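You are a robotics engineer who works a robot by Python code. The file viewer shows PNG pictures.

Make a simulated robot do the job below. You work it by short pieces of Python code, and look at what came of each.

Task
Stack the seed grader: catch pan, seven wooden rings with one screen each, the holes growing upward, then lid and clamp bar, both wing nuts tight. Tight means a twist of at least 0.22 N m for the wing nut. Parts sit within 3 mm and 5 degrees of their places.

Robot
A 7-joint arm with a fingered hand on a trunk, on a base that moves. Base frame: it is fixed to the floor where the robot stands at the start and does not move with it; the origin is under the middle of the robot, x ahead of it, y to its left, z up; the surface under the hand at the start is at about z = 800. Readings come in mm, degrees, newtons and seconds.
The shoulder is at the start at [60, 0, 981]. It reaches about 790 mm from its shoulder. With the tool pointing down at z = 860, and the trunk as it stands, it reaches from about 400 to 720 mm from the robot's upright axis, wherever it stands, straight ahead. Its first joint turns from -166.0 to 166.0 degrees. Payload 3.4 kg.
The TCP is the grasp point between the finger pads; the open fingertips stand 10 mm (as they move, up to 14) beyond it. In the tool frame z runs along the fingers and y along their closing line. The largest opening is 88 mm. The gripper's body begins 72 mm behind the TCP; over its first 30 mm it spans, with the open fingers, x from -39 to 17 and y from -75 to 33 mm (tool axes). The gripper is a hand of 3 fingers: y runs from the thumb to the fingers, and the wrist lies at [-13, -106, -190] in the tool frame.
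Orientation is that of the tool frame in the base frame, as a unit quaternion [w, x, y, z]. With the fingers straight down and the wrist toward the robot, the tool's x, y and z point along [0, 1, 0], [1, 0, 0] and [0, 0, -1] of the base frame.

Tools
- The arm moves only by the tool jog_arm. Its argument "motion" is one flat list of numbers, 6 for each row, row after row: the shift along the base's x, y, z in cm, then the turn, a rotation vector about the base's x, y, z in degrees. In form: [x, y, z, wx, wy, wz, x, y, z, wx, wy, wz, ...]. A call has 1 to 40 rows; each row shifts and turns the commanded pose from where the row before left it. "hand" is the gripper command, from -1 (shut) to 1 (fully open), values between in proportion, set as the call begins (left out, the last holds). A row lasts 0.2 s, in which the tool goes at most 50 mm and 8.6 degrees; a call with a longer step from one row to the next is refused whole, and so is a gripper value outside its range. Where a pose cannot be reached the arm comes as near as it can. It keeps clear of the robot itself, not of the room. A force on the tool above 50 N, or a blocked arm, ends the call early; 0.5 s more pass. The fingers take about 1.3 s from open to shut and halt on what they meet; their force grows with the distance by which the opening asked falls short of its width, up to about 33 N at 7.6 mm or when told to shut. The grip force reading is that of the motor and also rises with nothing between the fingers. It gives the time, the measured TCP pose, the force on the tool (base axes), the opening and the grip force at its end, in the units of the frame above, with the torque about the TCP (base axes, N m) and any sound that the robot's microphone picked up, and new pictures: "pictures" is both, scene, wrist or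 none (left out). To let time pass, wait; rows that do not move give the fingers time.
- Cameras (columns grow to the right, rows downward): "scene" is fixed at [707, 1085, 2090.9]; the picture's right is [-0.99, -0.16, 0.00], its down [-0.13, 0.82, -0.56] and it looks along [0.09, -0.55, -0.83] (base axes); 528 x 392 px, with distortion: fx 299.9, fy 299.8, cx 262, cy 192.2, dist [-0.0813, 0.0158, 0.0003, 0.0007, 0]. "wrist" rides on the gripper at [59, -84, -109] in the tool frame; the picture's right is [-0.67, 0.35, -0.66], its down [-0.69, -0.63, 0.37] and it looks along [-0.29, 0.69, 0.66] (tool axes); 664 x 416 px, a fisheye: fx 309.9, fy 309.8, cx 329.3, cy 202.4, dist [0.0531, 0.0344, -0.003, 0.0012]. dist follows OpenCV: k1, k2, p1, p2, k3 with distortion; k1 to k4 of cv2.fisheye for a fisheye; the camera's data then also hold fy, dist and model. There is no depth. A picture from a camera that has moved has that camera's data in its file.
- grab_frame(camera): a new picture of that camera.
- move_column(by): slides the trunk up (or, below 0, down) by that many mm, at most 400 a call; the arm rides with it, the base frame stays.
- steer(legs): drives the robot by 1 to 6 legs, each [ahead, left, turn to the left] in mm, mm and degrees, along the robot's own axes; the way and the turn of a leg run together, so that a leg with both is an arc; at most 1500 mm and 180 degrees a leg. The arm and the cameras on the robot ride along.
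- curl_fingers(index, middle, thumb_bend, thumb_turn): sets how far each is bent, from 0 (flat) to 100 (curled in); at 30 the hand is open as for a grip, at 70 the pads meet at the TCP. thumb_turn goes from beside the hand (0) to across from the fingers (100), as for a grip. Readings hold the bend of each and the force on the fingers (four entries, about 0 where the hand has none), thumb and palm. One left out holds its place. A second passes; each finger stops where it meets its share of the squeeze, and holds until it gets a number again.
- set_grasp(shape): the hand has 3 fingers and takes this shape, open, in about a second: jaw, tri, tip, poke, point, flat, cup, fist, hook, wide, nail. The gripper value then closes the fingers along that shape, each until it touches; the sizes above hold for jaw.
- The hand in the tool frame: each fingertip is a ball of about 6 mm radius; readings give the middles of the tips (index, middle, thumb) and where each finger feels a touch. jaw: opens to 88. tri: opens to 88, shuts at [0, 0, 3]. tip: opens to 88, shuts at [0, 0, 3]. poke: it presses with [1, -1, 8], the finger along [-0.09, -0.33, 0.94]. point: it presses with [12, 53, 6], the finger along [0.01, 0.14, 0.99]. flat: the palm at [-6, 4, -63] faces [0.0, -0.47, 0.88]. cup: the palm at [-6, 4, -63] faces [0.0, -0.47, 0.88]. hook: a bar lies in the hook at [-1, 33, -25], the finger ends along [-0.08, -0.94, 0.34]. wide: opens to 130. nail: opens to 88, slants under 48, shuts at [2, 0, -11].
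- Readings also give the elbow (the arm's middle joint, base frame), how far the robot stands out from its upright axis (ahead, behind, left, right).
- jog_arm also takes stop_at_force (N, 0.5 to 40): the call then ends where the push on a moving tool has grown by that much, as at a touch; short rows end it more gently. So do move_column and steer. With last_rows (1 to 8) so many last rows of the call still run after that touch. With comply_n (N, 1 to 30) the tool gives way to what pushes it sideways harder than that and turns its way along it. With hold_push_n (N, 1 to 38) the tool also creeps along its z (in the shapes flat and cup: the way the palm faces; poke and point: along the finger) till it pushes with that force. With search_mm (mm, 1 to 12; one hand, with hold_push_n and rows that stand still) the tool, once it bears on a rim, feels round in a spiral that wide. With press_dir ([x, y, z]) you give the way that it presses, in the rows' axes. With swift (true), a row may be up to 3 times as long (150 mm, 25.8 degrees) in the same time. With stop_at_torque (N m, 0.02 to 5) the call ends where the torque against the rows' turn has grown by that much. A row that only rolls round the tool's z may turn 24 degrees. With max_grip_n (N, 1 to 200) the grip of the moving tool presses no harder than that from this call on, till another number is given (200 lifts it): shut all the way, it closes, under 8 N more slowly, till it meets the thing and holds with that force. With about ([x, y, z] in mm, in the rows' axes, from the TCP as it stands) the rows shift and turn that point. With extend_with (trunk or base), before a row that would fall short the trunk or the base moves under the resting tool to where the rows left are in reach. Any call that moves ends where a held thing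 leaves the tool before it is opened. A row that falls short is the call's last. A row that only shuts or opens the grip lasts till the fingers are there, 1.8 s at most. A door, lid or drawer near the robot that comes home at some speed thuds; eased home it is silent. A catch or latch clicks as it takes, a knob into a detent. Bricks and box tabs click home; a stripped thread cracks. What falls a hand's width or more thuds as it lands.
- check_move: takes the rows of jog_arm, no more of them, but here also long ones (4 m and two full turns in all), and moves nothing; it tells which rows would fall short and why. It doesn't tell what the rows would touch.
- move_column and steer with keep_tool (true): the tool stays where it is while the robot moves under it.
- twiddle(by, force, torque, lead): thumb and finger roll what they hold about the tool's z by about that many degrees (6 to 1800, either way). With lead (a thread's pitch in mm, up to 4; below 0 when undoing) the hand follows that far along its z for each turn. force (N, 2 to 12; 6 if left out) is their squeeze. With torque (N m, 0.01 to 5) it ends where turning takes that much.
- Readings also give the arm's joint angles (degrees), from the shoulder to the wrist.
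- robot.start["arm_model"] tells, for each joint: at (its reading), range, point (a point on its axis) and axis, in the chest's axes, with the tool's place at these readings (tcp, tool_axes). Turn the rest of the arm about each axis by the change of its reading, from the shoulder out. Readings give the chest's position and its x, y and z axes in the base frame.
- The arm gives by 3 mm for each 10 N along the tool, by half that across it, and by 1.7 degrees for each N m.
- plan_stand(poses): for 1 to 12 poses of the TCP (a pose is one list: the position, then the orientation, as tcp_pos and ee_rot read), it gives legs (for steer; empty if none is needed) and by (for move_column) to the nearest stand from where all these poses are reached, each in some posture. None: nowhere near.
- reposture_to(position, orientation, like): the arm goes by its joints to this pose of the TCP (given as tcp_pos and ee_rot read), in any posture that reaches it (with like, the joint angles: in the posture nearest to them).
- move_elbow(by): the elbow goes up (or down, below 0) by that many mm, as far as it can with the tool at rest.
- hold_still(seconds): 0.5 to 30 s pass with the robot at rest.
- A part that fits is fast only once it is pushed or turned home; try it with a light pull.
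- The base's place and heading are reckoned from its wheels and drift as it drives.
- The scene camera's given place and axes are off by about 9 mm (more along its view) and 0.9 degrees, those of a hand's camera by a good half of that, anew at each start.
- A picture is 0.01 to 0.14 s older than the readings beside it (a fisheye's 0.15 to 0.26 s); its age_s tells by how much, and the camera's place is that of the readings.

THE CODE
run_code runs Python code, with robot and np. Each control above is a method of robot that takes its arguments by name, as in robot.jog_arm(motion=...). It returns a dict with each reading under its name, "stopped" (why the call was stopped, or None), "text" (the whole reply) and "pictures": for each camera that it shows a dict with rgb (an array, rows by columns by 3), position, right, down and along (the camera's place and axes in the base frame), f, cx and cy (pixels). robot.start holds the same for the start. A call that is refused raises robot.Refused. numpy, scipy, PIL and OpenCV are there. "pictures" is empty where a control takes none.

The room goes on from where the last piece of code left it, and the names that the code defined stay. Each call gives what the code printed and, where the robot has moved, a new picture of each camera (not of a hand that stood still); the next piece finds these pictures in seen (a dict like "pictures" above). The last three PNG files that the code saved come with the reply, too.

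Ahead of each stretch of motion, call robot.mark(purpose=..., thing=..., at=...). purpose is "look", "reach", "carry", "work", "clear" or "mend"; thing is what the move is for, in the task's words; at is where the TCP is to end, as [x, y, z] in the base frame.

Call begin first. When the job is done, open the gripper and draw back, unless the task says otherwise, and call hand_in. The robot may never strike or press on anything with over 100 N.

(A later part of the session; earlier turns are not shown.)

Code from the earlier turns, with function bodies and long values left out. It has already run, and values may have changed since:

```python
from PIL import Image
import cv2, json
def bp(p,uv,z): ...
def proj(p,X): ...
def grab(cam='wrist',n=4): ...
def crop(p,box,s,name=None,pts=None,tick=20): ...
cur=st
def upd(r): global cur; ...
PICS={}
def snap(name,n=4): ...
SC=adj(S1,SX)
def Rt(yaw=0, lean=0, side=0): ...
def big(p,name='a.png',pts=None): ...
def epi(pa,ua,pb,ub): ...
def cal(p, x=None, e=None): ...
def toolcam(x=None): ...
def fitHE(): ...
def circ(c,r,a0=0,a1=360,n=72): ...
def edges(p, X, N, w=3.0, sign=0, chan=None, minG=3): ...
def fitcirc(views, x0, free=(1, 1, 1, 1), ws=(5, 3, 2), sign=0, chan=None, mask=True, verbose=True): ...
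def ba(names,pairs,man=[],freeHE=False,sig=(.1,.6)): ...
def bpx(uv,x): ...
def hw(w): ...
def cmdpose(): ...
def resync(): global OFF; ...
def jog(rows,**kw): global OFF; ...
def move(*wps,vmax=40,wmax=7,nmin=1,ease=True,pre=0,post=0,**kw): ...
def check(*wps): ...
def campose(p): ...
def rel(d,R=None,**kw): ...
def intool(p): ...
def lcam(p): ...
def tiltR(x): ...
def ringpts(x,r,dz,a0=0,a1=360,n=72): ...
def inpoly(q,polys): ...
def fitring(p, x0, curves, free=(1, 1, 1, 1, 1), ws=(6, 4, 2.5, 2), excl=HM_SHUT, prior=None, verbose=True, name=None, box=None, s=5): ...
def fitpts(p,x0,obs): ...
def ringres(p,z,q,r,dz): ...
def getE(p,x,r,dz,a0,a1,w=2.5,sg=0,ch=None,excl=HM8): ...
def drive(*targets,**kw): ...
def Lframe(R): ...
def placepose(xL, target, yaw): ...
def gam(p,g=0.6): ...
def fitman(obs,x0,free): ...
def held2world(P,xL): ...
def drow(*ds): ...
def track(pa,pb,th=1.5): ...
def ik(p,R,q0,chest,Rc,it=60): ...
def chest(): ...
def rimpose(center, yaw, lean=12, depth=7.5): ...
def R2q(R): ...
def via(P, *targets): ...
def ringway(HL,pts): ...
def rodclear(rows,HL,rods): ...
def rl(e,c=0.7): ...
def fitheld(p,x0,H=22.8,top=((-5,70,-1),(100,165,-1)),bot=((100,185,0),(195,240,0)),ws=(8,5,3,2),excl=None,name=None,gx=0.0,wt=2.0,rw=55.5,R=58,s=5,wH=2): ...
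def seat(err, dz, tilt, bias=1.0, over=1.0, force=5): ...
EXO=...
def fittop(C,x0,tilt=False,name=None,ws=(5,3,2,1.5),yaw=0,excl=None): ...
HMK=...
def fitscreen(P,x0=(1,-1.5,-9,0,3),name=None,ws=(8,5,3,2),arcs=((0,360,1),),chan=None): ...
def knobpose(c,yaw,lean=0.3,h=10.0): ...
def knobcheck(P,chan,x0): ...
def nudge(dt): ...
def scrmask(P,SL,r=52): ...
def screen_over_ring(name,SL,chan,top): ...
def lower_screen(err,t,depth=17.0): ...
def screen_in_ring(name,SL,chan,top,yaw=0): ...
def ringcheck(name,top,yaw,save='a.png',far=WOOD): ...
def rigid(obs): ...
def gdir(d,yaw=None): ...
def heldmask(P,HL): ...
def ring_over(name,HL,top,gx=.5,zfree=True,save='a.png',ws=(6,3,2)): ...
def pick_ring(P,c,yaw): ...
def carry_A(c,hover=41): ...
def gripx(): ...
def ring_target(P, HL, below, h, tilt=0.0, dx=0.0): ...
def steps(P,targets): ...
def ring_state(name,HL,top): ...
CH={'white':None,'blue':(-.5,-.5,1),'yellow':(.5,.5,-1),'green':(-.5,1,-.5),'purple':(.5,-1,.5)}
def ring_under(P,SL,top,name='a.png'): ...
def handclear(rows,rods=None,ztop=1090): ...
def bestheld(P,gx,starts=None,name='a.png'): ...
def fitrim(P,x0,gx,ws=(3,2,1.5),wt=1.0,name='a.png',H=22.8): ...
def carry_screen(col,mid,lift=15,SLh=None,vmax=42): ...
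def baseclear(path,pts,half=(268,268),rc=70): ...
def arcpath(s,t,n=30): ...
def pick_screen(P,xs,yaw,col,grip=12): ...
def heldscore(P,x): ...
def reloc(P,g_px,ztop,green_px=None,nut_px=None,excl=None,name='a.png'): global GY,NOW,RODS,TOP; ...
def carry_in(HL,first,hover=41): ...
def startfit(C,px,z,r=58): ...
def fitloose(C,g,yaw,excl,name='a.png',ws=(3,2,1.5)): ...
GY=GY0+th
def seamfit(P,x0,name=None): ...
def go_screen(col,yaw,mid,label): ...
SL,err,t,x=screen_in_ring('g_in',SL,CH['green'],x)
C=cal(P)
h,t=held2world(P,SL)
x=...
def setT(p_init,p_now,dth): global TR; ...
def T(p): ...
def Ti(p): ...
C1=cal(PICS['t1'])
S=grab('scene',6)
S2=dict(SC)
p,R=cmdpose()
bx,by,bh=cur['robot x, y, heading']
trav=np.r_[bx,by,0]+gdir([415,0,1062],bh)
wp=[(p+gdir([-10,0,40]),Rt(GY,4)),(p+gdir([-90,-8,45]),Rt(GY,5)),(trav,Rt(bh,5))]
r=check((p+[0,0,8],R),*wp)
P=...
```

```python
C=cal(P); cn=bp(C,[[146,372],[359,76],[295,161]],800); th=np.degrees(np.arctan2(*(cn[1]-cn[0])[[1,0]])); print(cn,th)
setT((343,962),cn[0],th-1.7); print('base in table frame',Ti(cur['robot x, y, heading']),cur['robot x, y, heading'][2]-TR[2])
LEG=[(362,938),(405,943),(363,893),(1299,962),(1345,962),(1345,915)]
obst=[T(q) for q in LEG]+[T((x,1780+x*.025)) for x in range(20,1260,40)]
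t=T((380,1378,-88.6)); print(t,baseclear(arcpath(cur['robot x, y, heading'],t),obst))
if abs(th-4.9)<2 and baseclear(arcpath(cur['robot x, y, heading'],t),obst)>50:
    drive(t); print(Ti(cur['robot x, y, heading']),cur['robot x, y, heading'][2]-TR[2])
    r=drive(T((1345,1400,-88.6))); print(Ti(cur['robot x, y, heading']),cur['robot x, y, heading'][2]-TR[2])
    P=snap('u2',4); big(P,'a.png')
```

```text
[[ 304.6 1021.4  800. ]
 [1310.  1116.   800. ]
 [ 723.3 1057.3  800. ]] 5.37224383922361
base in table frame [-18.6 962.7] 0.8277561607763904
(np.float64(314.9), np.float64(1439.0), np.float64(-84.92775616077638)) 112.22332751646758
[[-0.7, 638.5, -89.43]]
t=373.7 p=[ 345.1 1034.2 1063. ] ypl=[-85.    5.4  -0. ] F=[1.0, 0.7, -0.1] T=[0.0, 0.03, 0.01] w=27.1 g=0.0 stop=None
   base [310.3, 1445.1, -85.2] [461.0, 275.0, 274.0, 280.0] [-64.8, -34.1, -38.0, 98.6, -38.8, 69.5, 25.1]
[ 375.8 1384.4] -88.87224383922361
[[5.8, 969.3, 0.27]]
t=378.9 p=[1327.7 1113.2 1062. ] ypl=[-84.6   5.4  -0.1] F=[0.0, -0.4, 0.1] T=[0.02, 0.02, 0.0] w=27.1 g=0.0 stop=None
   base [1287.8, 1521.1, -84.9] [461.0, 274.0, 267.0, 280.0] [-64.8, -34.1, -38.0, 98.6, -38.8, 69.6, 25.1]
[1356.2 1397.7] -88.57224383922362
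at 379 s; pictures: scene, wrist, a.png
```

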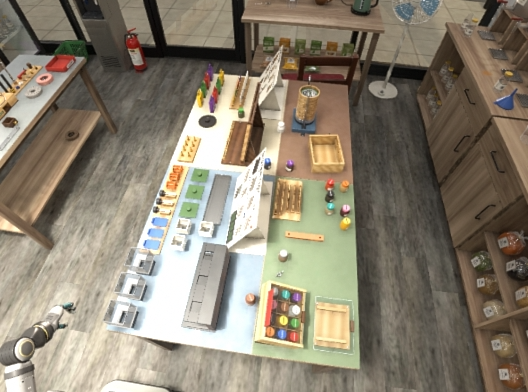

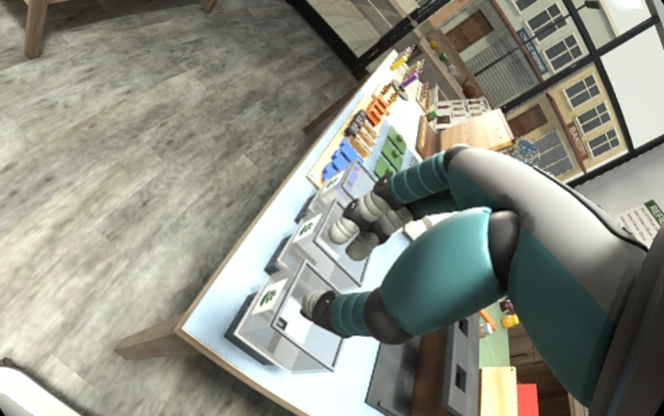

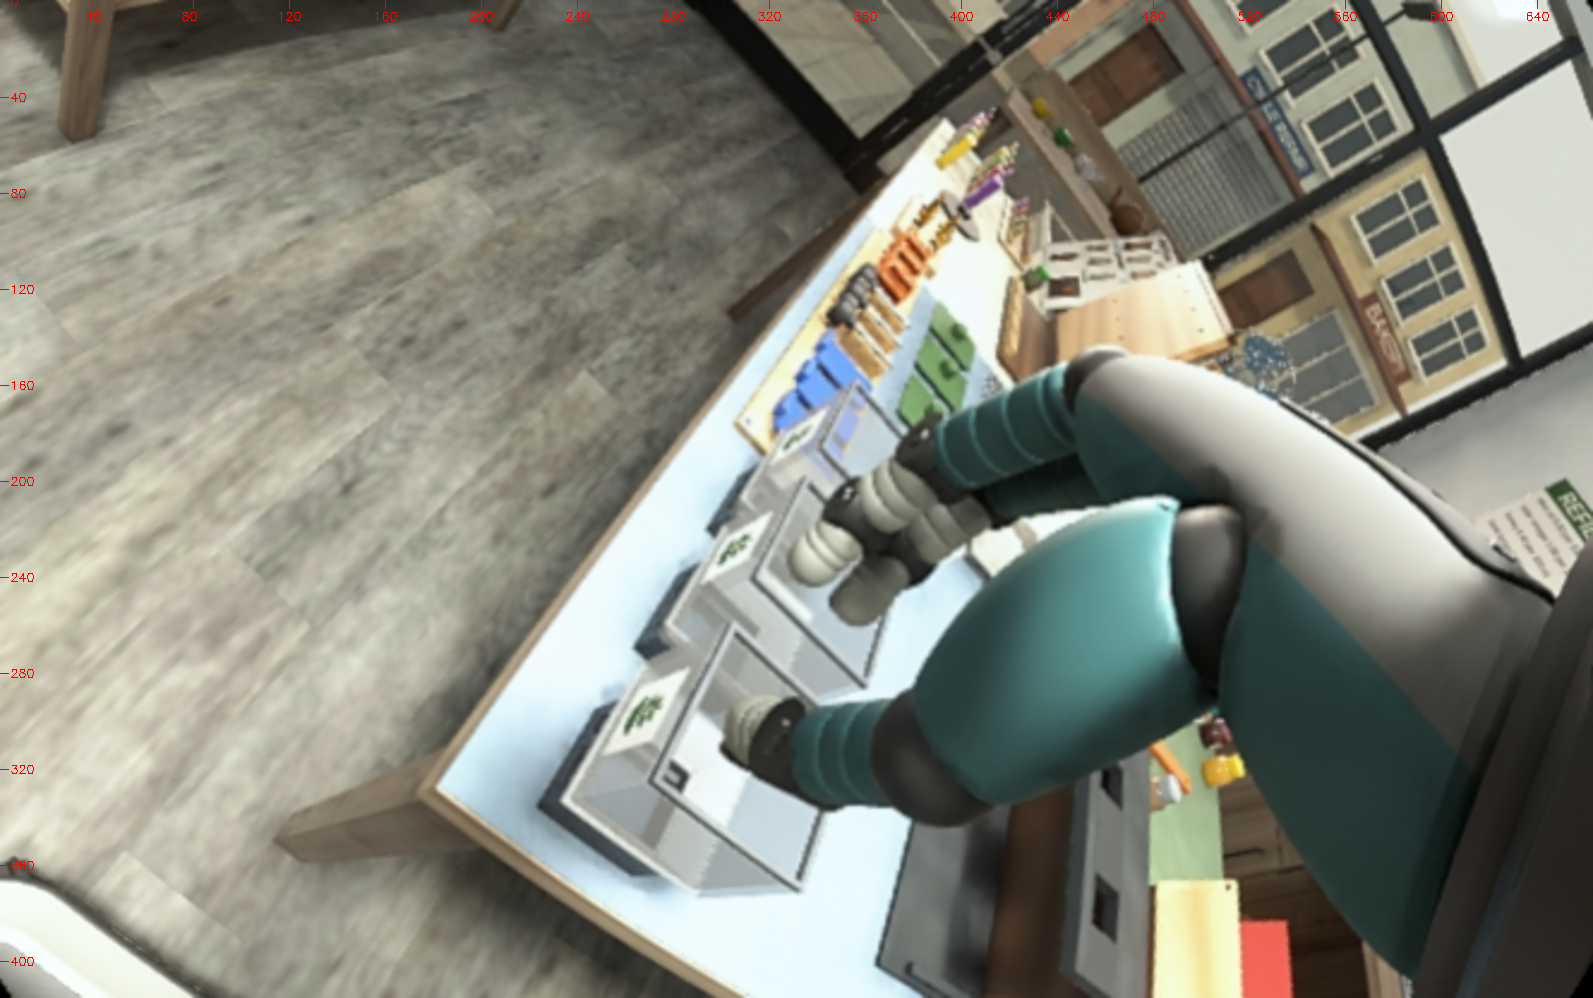

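```python
C=cal(P); cn=bp(C,[[181,329],[394,50],[310,416],[300,163]],800); print(cn,[Ti(q) for q in cn])
th=np.degrees(np.arctan2(*(cn[1]-cn[0])[[1,0]]))+90; print(th)
setT((1363,992),cn[0],th-1.5)
print('leg',[Ti(q) for q in bp(C,[[114,349],[124,359]],0)],'other table leg',[Ti(q) for q in bp(C,[[33,58],[207,12]],0)],'lid',Ti(bp(C,[[400,90]],805)))
obst=[T(q) for q in LEG]+[T((2282,1546))]+[bp(C,[[33,58]],0)[:2]]
t=T((1745,1010,-173)); cl=baseclear(arcpath(cur['robot x, y, heading'],t),obst); print(t,cl)
if abs(th-5.4)<2 and cl>50:
    drive(t); print(Ti(cur['robot x, y, heading']),cur['robot x, y, heading'][2]-TR[2])
    r=drive(T((1765,-60,-168))); print(Ti(cur['robot x, y, heading']),cur['robot x, y, heading'][2]-TR[2])
    upd(robot.hold_still(seconds=0.5)); P=snap('u3',6); big(P,'a.png')
```

```text
[[1314.2 1101.5  800. ]
 [1442.3 -622.8  800. ]
 [1101.8 1085.5  800. ]
 [1346.1  734.4  800. ]] [array([1355.6,  977.2]), array([1373.1, -751.7]), array([1142.7,  974.9]), array([1363.9,  608.9])]
4.249727436385342
leg [array([1339.8,  966.9]), array([1294.1,  971.4])] other table leg [array([2442.6,  456.3]), array([2481.6, -800.6])] lid [1262.5 -260.8]
(np.float64(1694.9), np.float64(1137.8), np.float64(-170.25027256361466)) 134.87219667559162
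[[61.0, 611.4, -85.35]]
t=383.0 p=[1283.7 1084.7 1062.5] ypl=[-173.2    5.3   -0.1] F=[1.0, 0.5, 0.8] T=[-0.02, -0.01, -0.02] w=27.1 g=0.0 stop=None
   base [1694.9, 1135.5, -173.4] [461.0, 279.0, 278.0, 277.0] [-64.8, -34.1, -38.0, 98.6, -38.8, 69.6, 25.1]
[1744.9 1007.7] -176.14972743638535
[[127.4, 1061.2, 8.15]]
t=388.5 p=[1382.8  -37.5 1062.7] ypl=[-163.1    5.3   -0.1] F=[0.2, 0.0, -0.2] T=[0.0, 0.0, -0.02] w=27.1 g=0.1 stop=None
   base [1777.6, 80.0, -163.4] [461.0, 273.0, 269.0, 259.0] [-64.8, -34.1, -38.0, 98.6, -38.8, 69.6, 25.1]
[1776.9  -50.5] -166.14972743638535
at 389 s; pictures: scene, wrist, a.png
```

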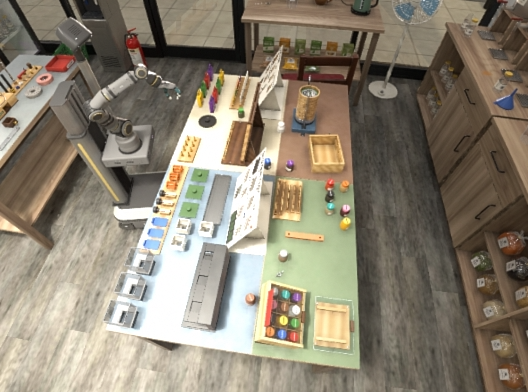

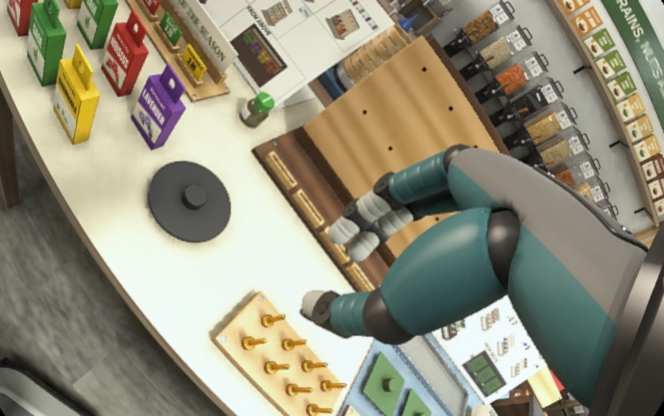

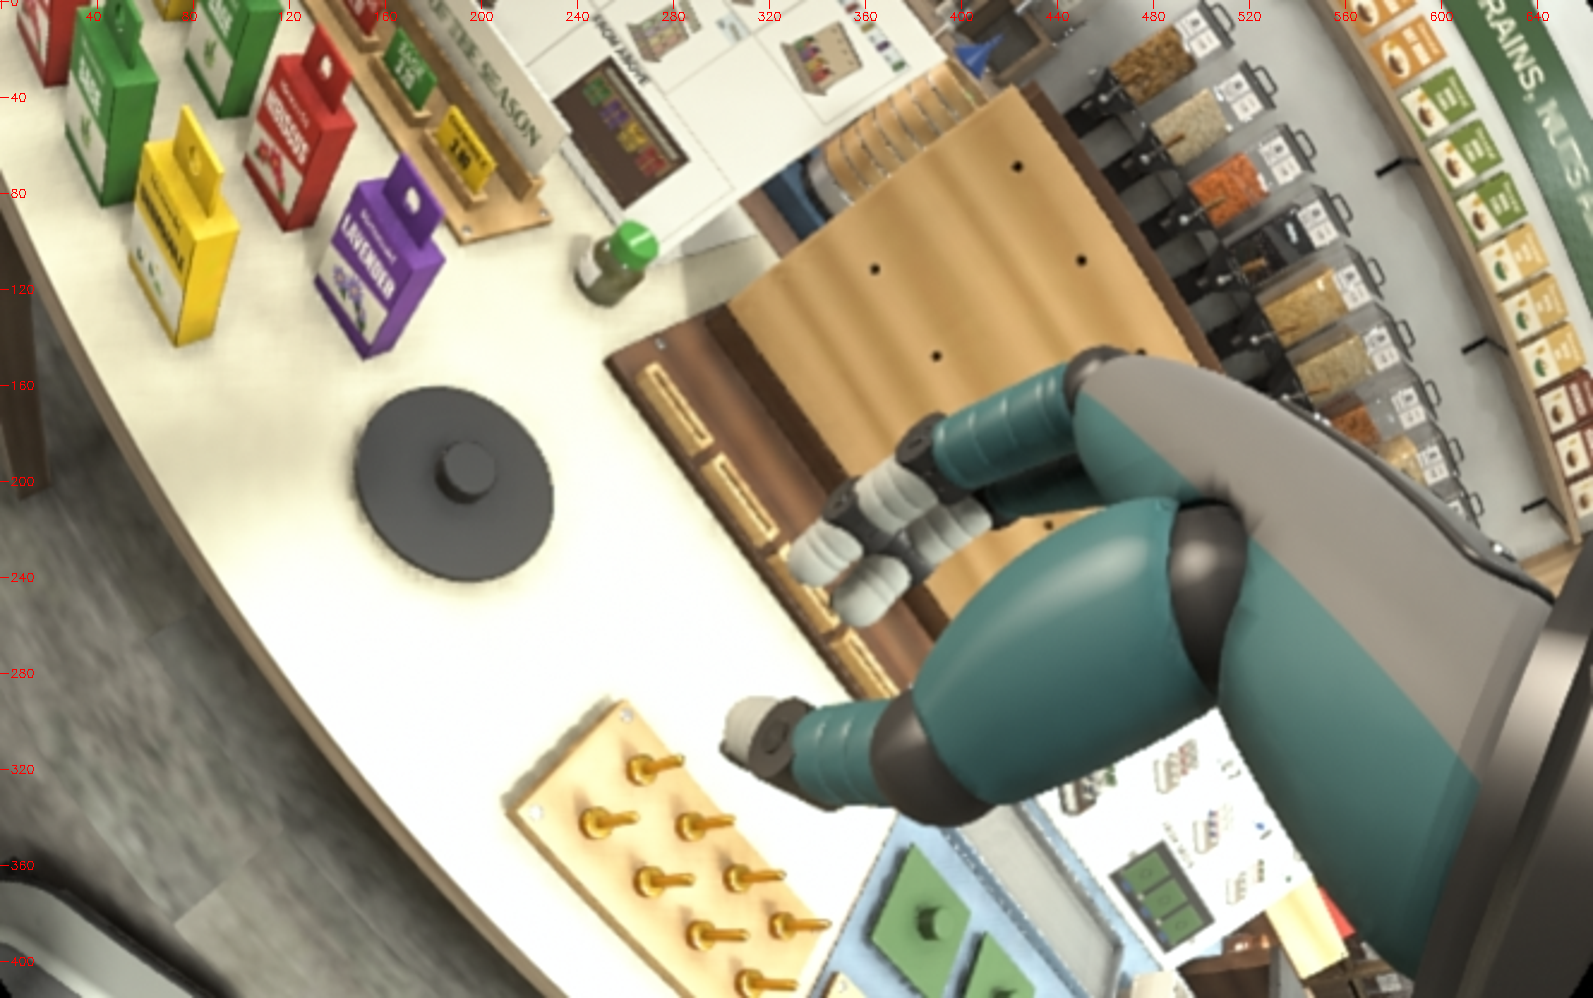

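```python
C=cal(P); g=bp(C,[[190,201]],808)
xl=fitring(C,[*g,0,0],[(58,0,0,360,1)],free=(1,1,1,0,0),excl=EXO,ws=(4,3,2),name='a.png',s=9)
xl2=fitring(C,[*g,0,0],[(58,0,90,270,1)],free=(1,1,0,0,0),excl=EXO,ws=(4,3,2))
crop(C,(170,175,220,220),20,'b.png',tick=5)
print('packets',bp(C,[[153,149],[165,146],[74,144],[89,140]],800))
```

```text
ring [1269.6 -150.7  812.7    0.     0. ] n [143] mad 0.21
ring [1265.3 -151.9  808.     0.     0. ] n [72] mad 0.06
packets [[1272.5 -239.7  800. ]
 [1253.3 -238.6  800. ]
 [1367.  -278.6  800. ]
 [1347.4 -278.2  800. ]]
at 389 s; pictures: a.png, b.png
```

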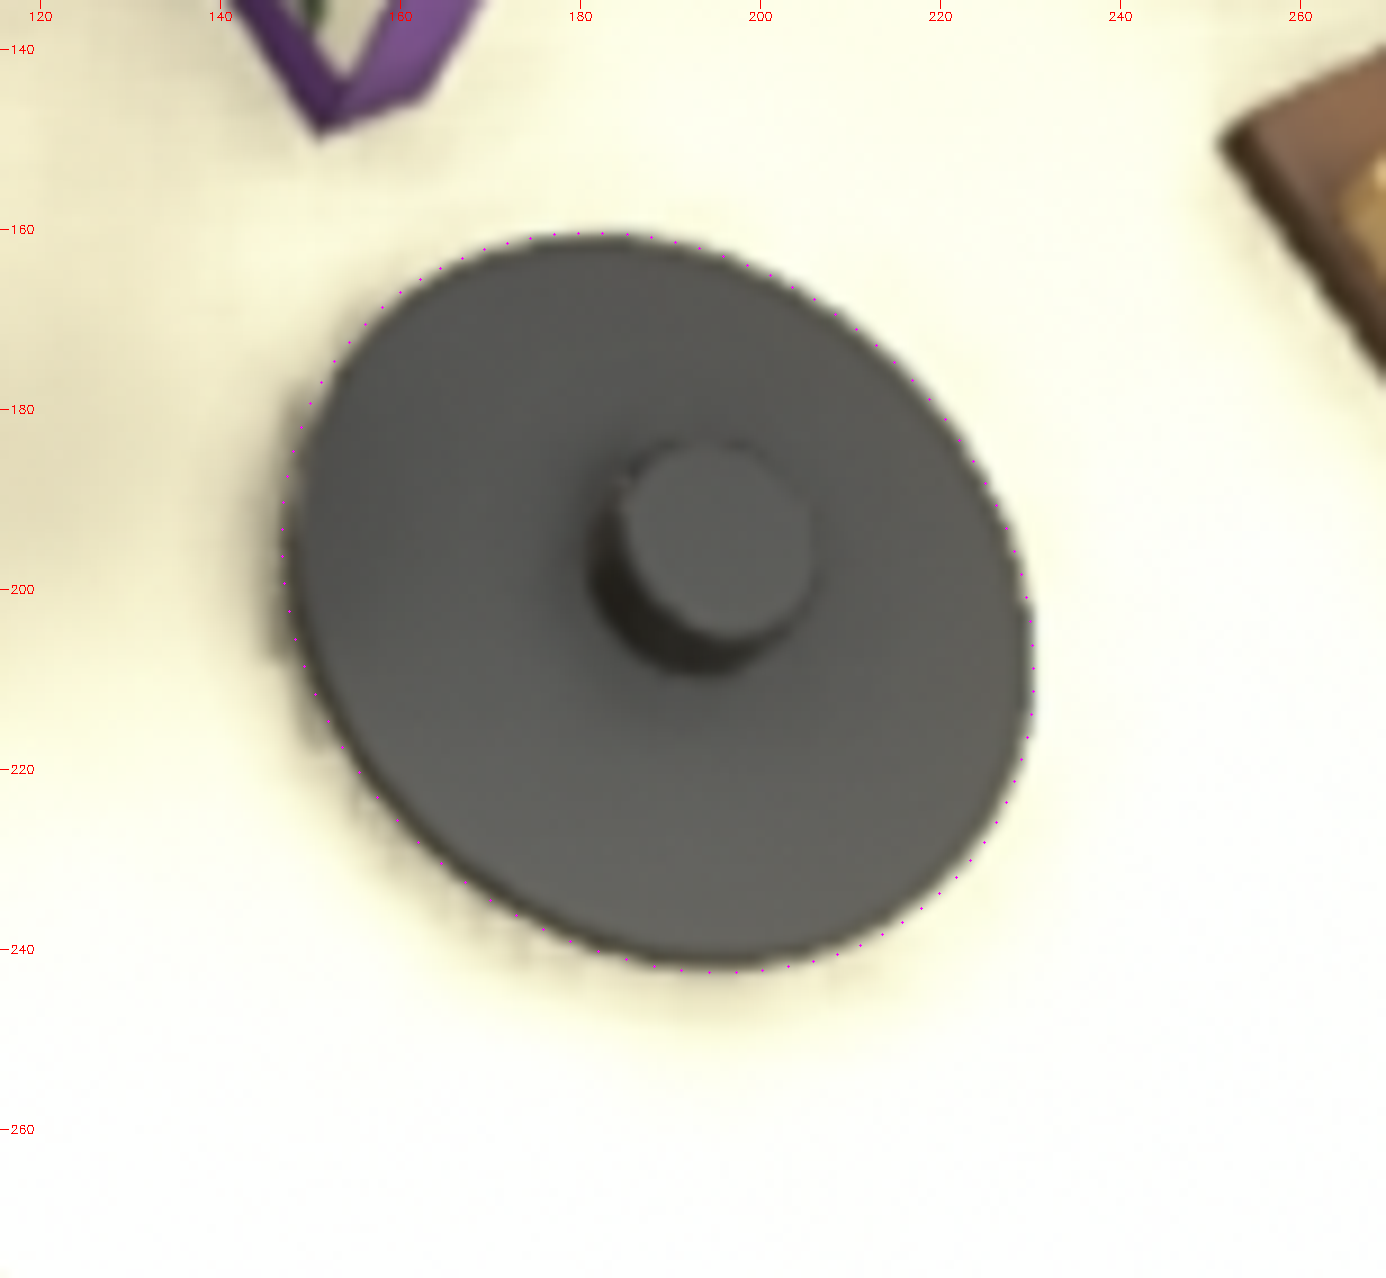

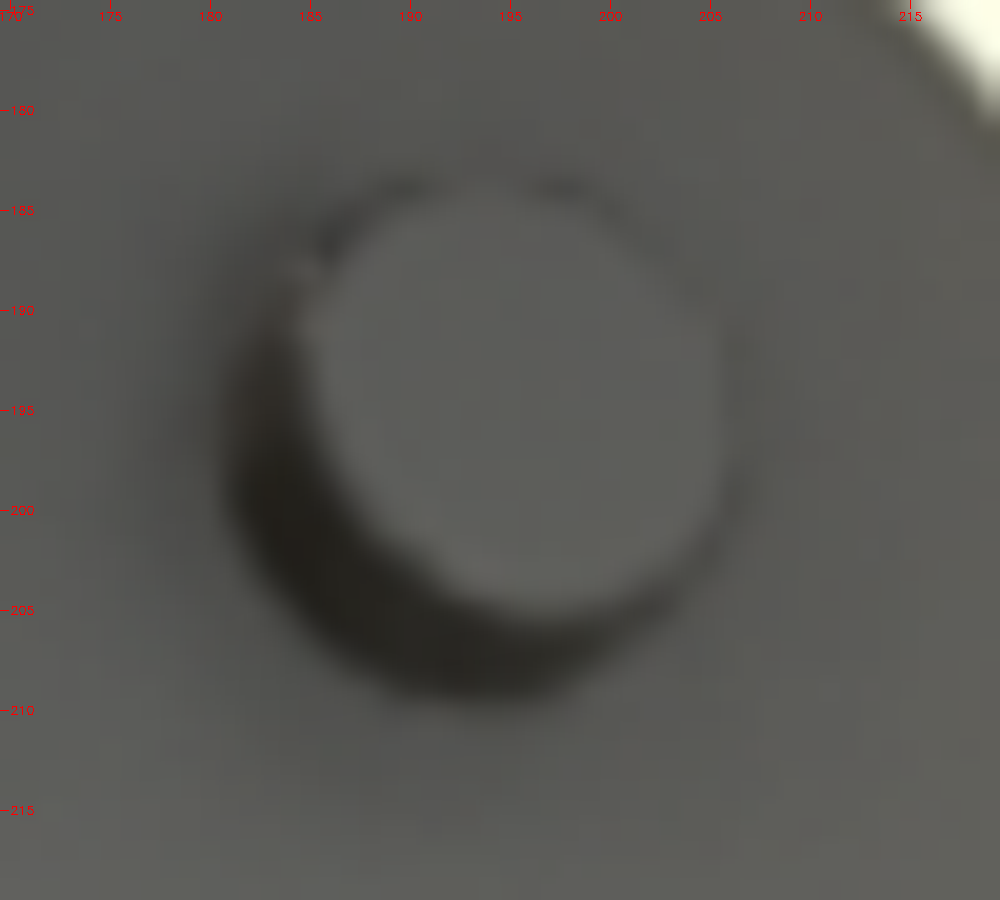

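```python
YL=-156; cL=np.array([1266.5,-151.5,809.5])
gp,gR=knobpose(cL,YL,0.3,10.6)
wp=[(gp+gdir([-25,-8,110],YL),Rt(YL-2,1)),(gp+[0,0,28],gR)]
r=check(*wp,gp)
if 'every row' in r['text']:
    robot.mark(purpose='reach',thing='lid',at=gp.tolist())
    move(*wp,vmax=42,post=1,hand=hw(46)); print(cur['joint angles'])
    P=snap('s_lid',6); C=cal(P); big(P,'b.png')
```

```text
every row is in reach
fingertips at the last pose, as now bent (base frame): [[1252.0, -165.0, 815.0], [1246.0, -152.0, 816.0], [1287.0, -144.0, 816.0]]
t=391.3 p=[1269.5 -151.1  849.2] ypl=[-156.1    0.5   -0.1] F=[0.9, -0.2, -0.4] T=[0.0, -0.01, 0.0] w=44.4 g=0.1 stop=None
   meas-cmd [2.  1.4 1.1] rot [ 0.   0.2 -0.1] ff [0.0, 0.1, 0.1, 0.0, 0.1, 0.0] touch None
[-135.9, -24.5, -117.0, 99.6, -41.4, 35.7, 29.1]
at 391 s; pictures: scene, wrist, b.png
```

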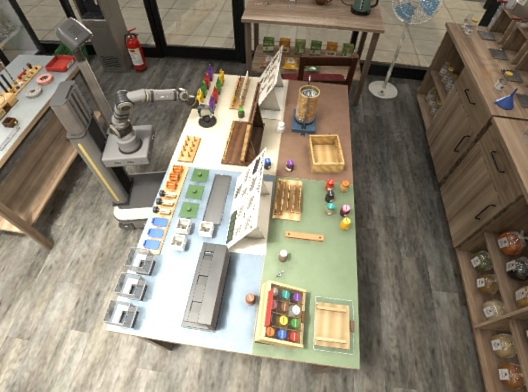

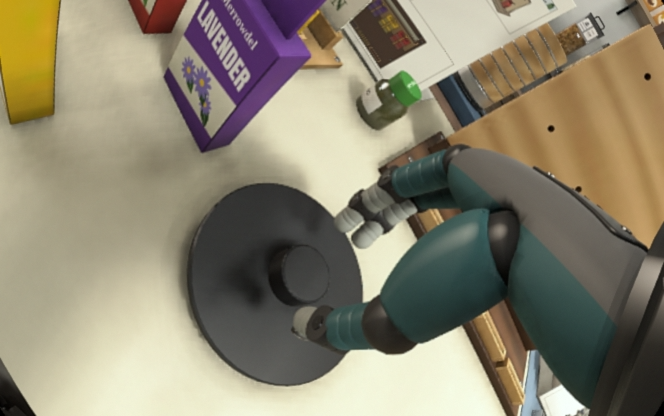

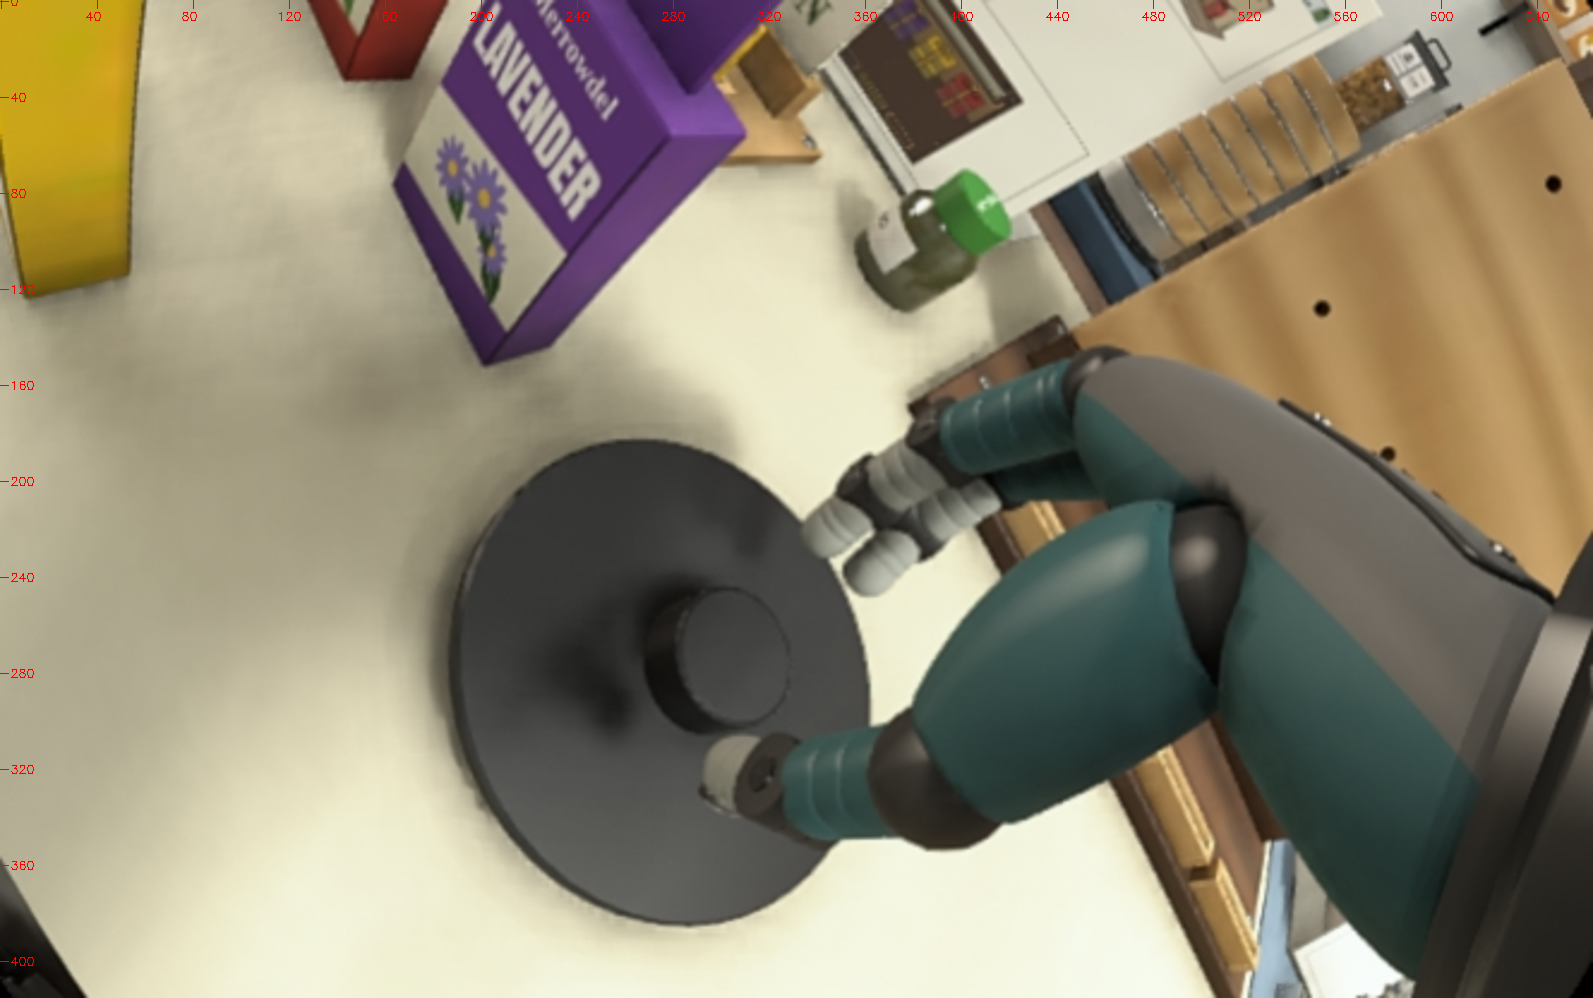

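```python
EXL=[[(325,190),(420,140),(664,140),(664,416),(420,416),(360,362),(285,345),(285,300),(375,280),(345,255),(328,230)]]
def lidcurves(yaw,t=3.5,R=58): return [(R,0,240+yaw,405+yaw,1),(R,-t,62+yaw,225+yaw,1)]
for t_ in (2.5,3.5,4.5):
    xl=fitring(C,[*cL,0,0],lidcurves(YL,t_),free=(1,1,1,0,0),excl=EXL,ws=(6,4,2,1.5),name='a.png' if t_==3.5 else None)
xl=fitring(C,[*cL,0,0],lidcurves(YL),free=(1,1,1,0,0),excl=EXL,ws=(6,4,2,1.5))
im=crop(C,(255,230,345,320),12,'b.png',tick=10)
im=(np.clip((im/255.)**.5*1.2,0,1)*255).astype(np.uint8)
for r_,h_,col in ((15,0,(255,0,0)),(15,12,(0,255,0))):
    for q in proj(C,circ(xl[:3]+[0,0,h_],r_,0,360,40)): cv2.circle(im,(int((q[0]-255+.5)*12),int((q[1]-230+.5)*12)),2,col,-1)
Image.fromarray(im).save('b.png')
```

```text
ring [1267.2 -152.5  810.7    0.     0. ] n [26, 65] mad 0.24
ring [1266.9 -152.5  810.6    0.     0. ] n [26, 62] mad 0.25
ring [1266.6 -152.4  810.4    0.     0. ] n [26, 58] mad 0.23
ring [1266.9 -152.5  810.6    0.     0. ] n [26, 62] mad 0.25
at 391 s; pictures: a.png, b.png
```

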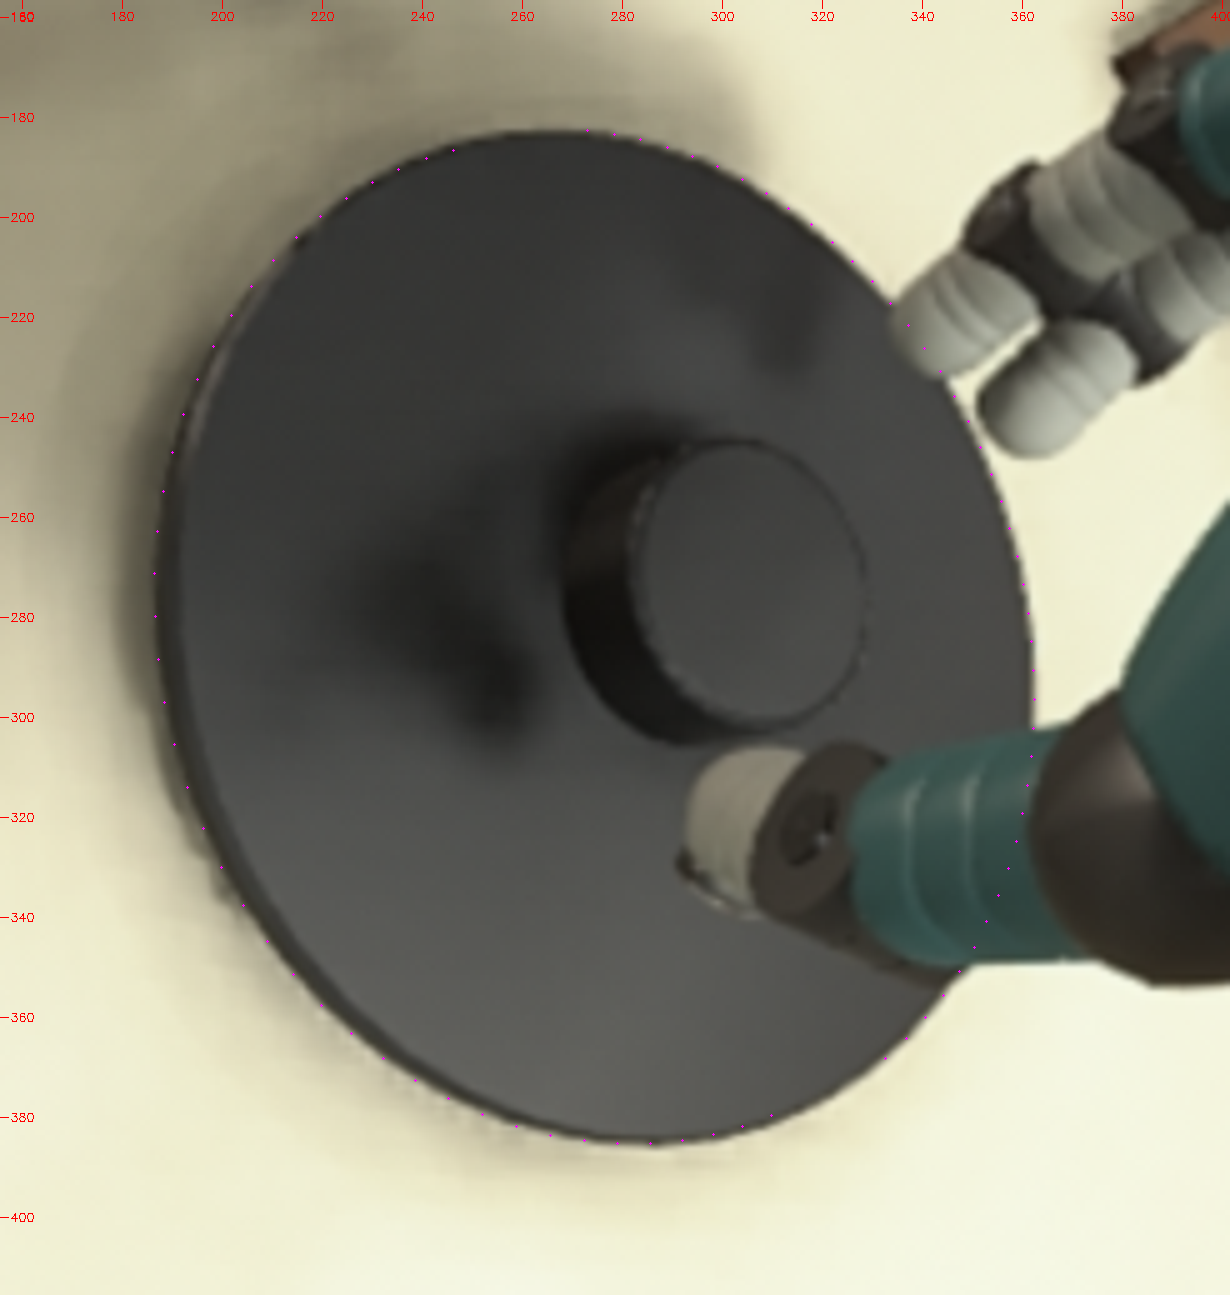

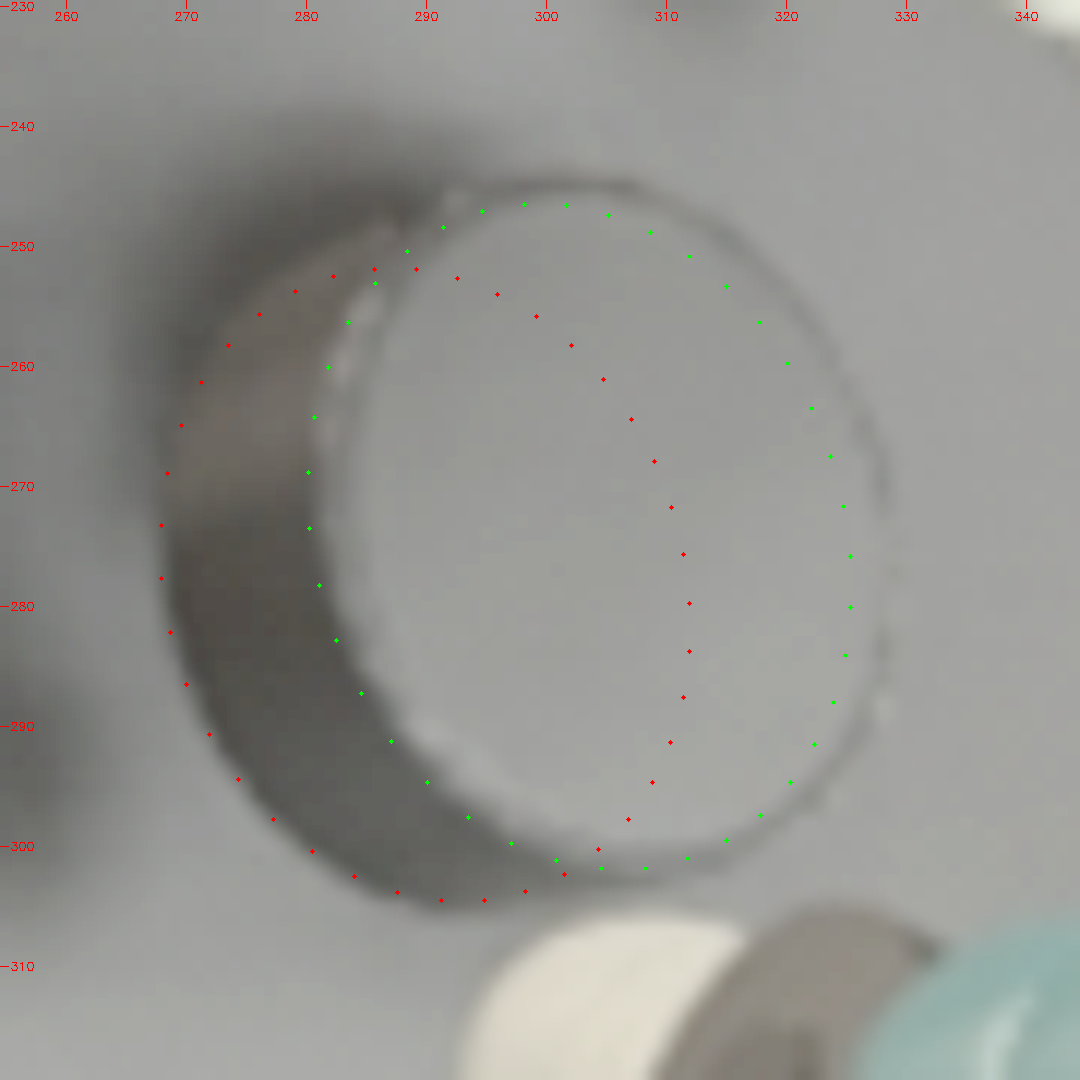

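```python
R=Rt(YL,0.3); gp=xl[:3]-R@np.array([0,.5,10.4])
move(*via(P,(gp+[0,0,10],R),gp),vmax=15,post=1)
Q=snap('k_lid',6)
def fitlid(P,x0,excl,name=None,free=(1,1,1,1,1),ws=(6,4,2,1.5),arcs=None):
    return fitring(lcam(P),x0,arcs or lidcurves(0),free=free,excl=excl,ws=ws,name=name,prior=(np.array(x0[:5],float),np.array([3,3,2,4,4])))
LL=fitlid(Q,[.5,0,-10.6,0,0.3],EXL,'a.png',free=(1,1,1,0,0))
if abs(LL[1])<2 and abs(LL[0])<4 and -12.5<LL[2]<-9.3:
    jog([[0]*6]*3,hand=-1,max_grip_n=17); print(cur['fingertips'])
    Q=snap('g_lid',6); LL=fitlid(Q,LL,EXL,'a.png')
```

```text
t=392.5 p=[1267.1 -153.1  821.2] ypl=[-156.     0.5   -0.1] F=[0.1, 0.1, 3.6] T=[0.04, -0.15, 0.01] w=44.5 g=0.1 stop=None
   meas-cmd [1.6 0.1 1.2] rot [ 0.   0.2 -0. ] ff [0.8, 0.0, 0.0, 0.1, 3.8, 0.0] touch [[8.4, 31.1, 10.0], None, [2.9, -33.9, 9.7]]
ring [ -0.4  -1.5 -11.4   0.    0.3] n [14, 55] mad 0.13
t=393.8 p=[1267.3 -154.1  823. ] ypl=[-156.     0.5   -0.1] F=[-0.1, -0.3, 6.5] T=[0.06, -0.17, 0.03] w=23.5 g=16.7 stop=None
   meas-cmd [ 1.8 -0.9  3. ] rot [ 0.   0.2 -0. ] ff [3.5, 0.6, 0.1, 0.0, 8.1, 0.0] touch [[3.9, 14.9, 3.7], [-6.5, 15.2, 3.0], [2.2, -21.1, 9.0]]
[[5.1, 17.7, 3.8], [-9.8, 19.8, 2.2], [0.0, -20.4, 3.0]]
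ring [ -1.2  -1.7 -11.2  -0.2   1. ] n [13, 58] mad 0.13
at 394 s; pictures: scene, wrist, a.png
```

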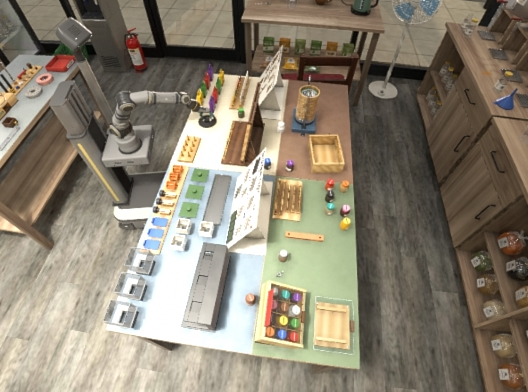

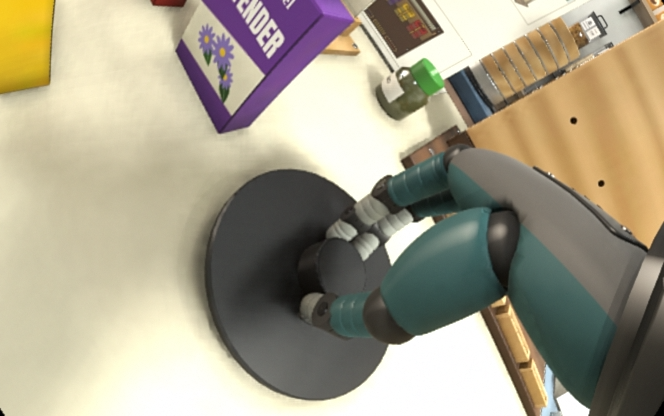

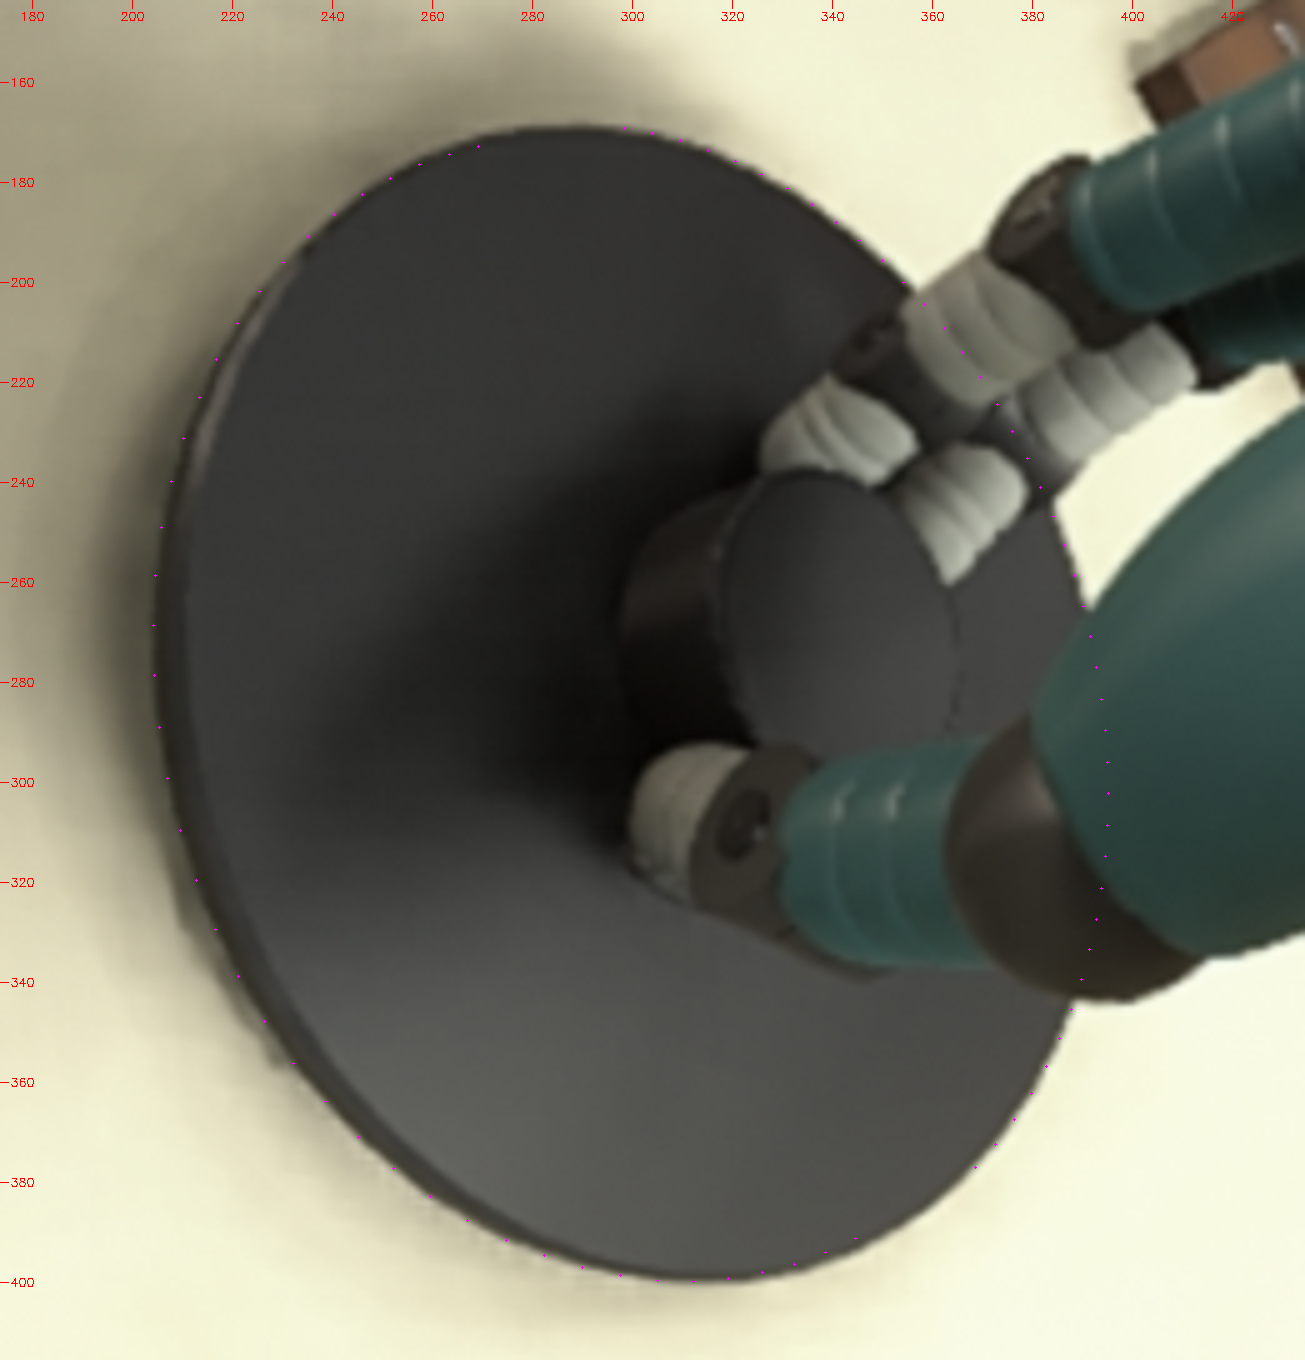

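```python
jog([[0,0,.15,0,0,0],[0,0,.15,0,0,0]]+[[0]*6]*3); print(cur['fingertips'])
Q=snap('g_lid2',6); LL=fitlid(Q,LL,EXL,'a.png')
```

```text
t=395.0 p=[1266.3 -154.   822.4] ypl=[-156.1    0.5   -0.1] F=[0.1, 0.0, -1.3] T=[-0.05, 0.02, 0.01] w=20.3 g=17.2 stop=None
   meas-cmd [ 0.8 -0.8 -0.6] rot [ 0.   0.2 -0.1] ff [13.2, 4.5, 0.0, 0.0, 17.0, 0.0] touch [[5.6, 13.3, 4.3], [-7.5, 13.3, 3.1], [-1.1, -17.2, 2.8]]
[[5.0, 16.0, 4.0], [-9.9, 16.6, 3.3], [-0.7, -20.7, 2.4]]
ring [ -1.6  -2.3 -10.8  -0.3   0.9] n [13, 57] mad 0.1
at 395 s; pictures: scene, wrist, a.png
```

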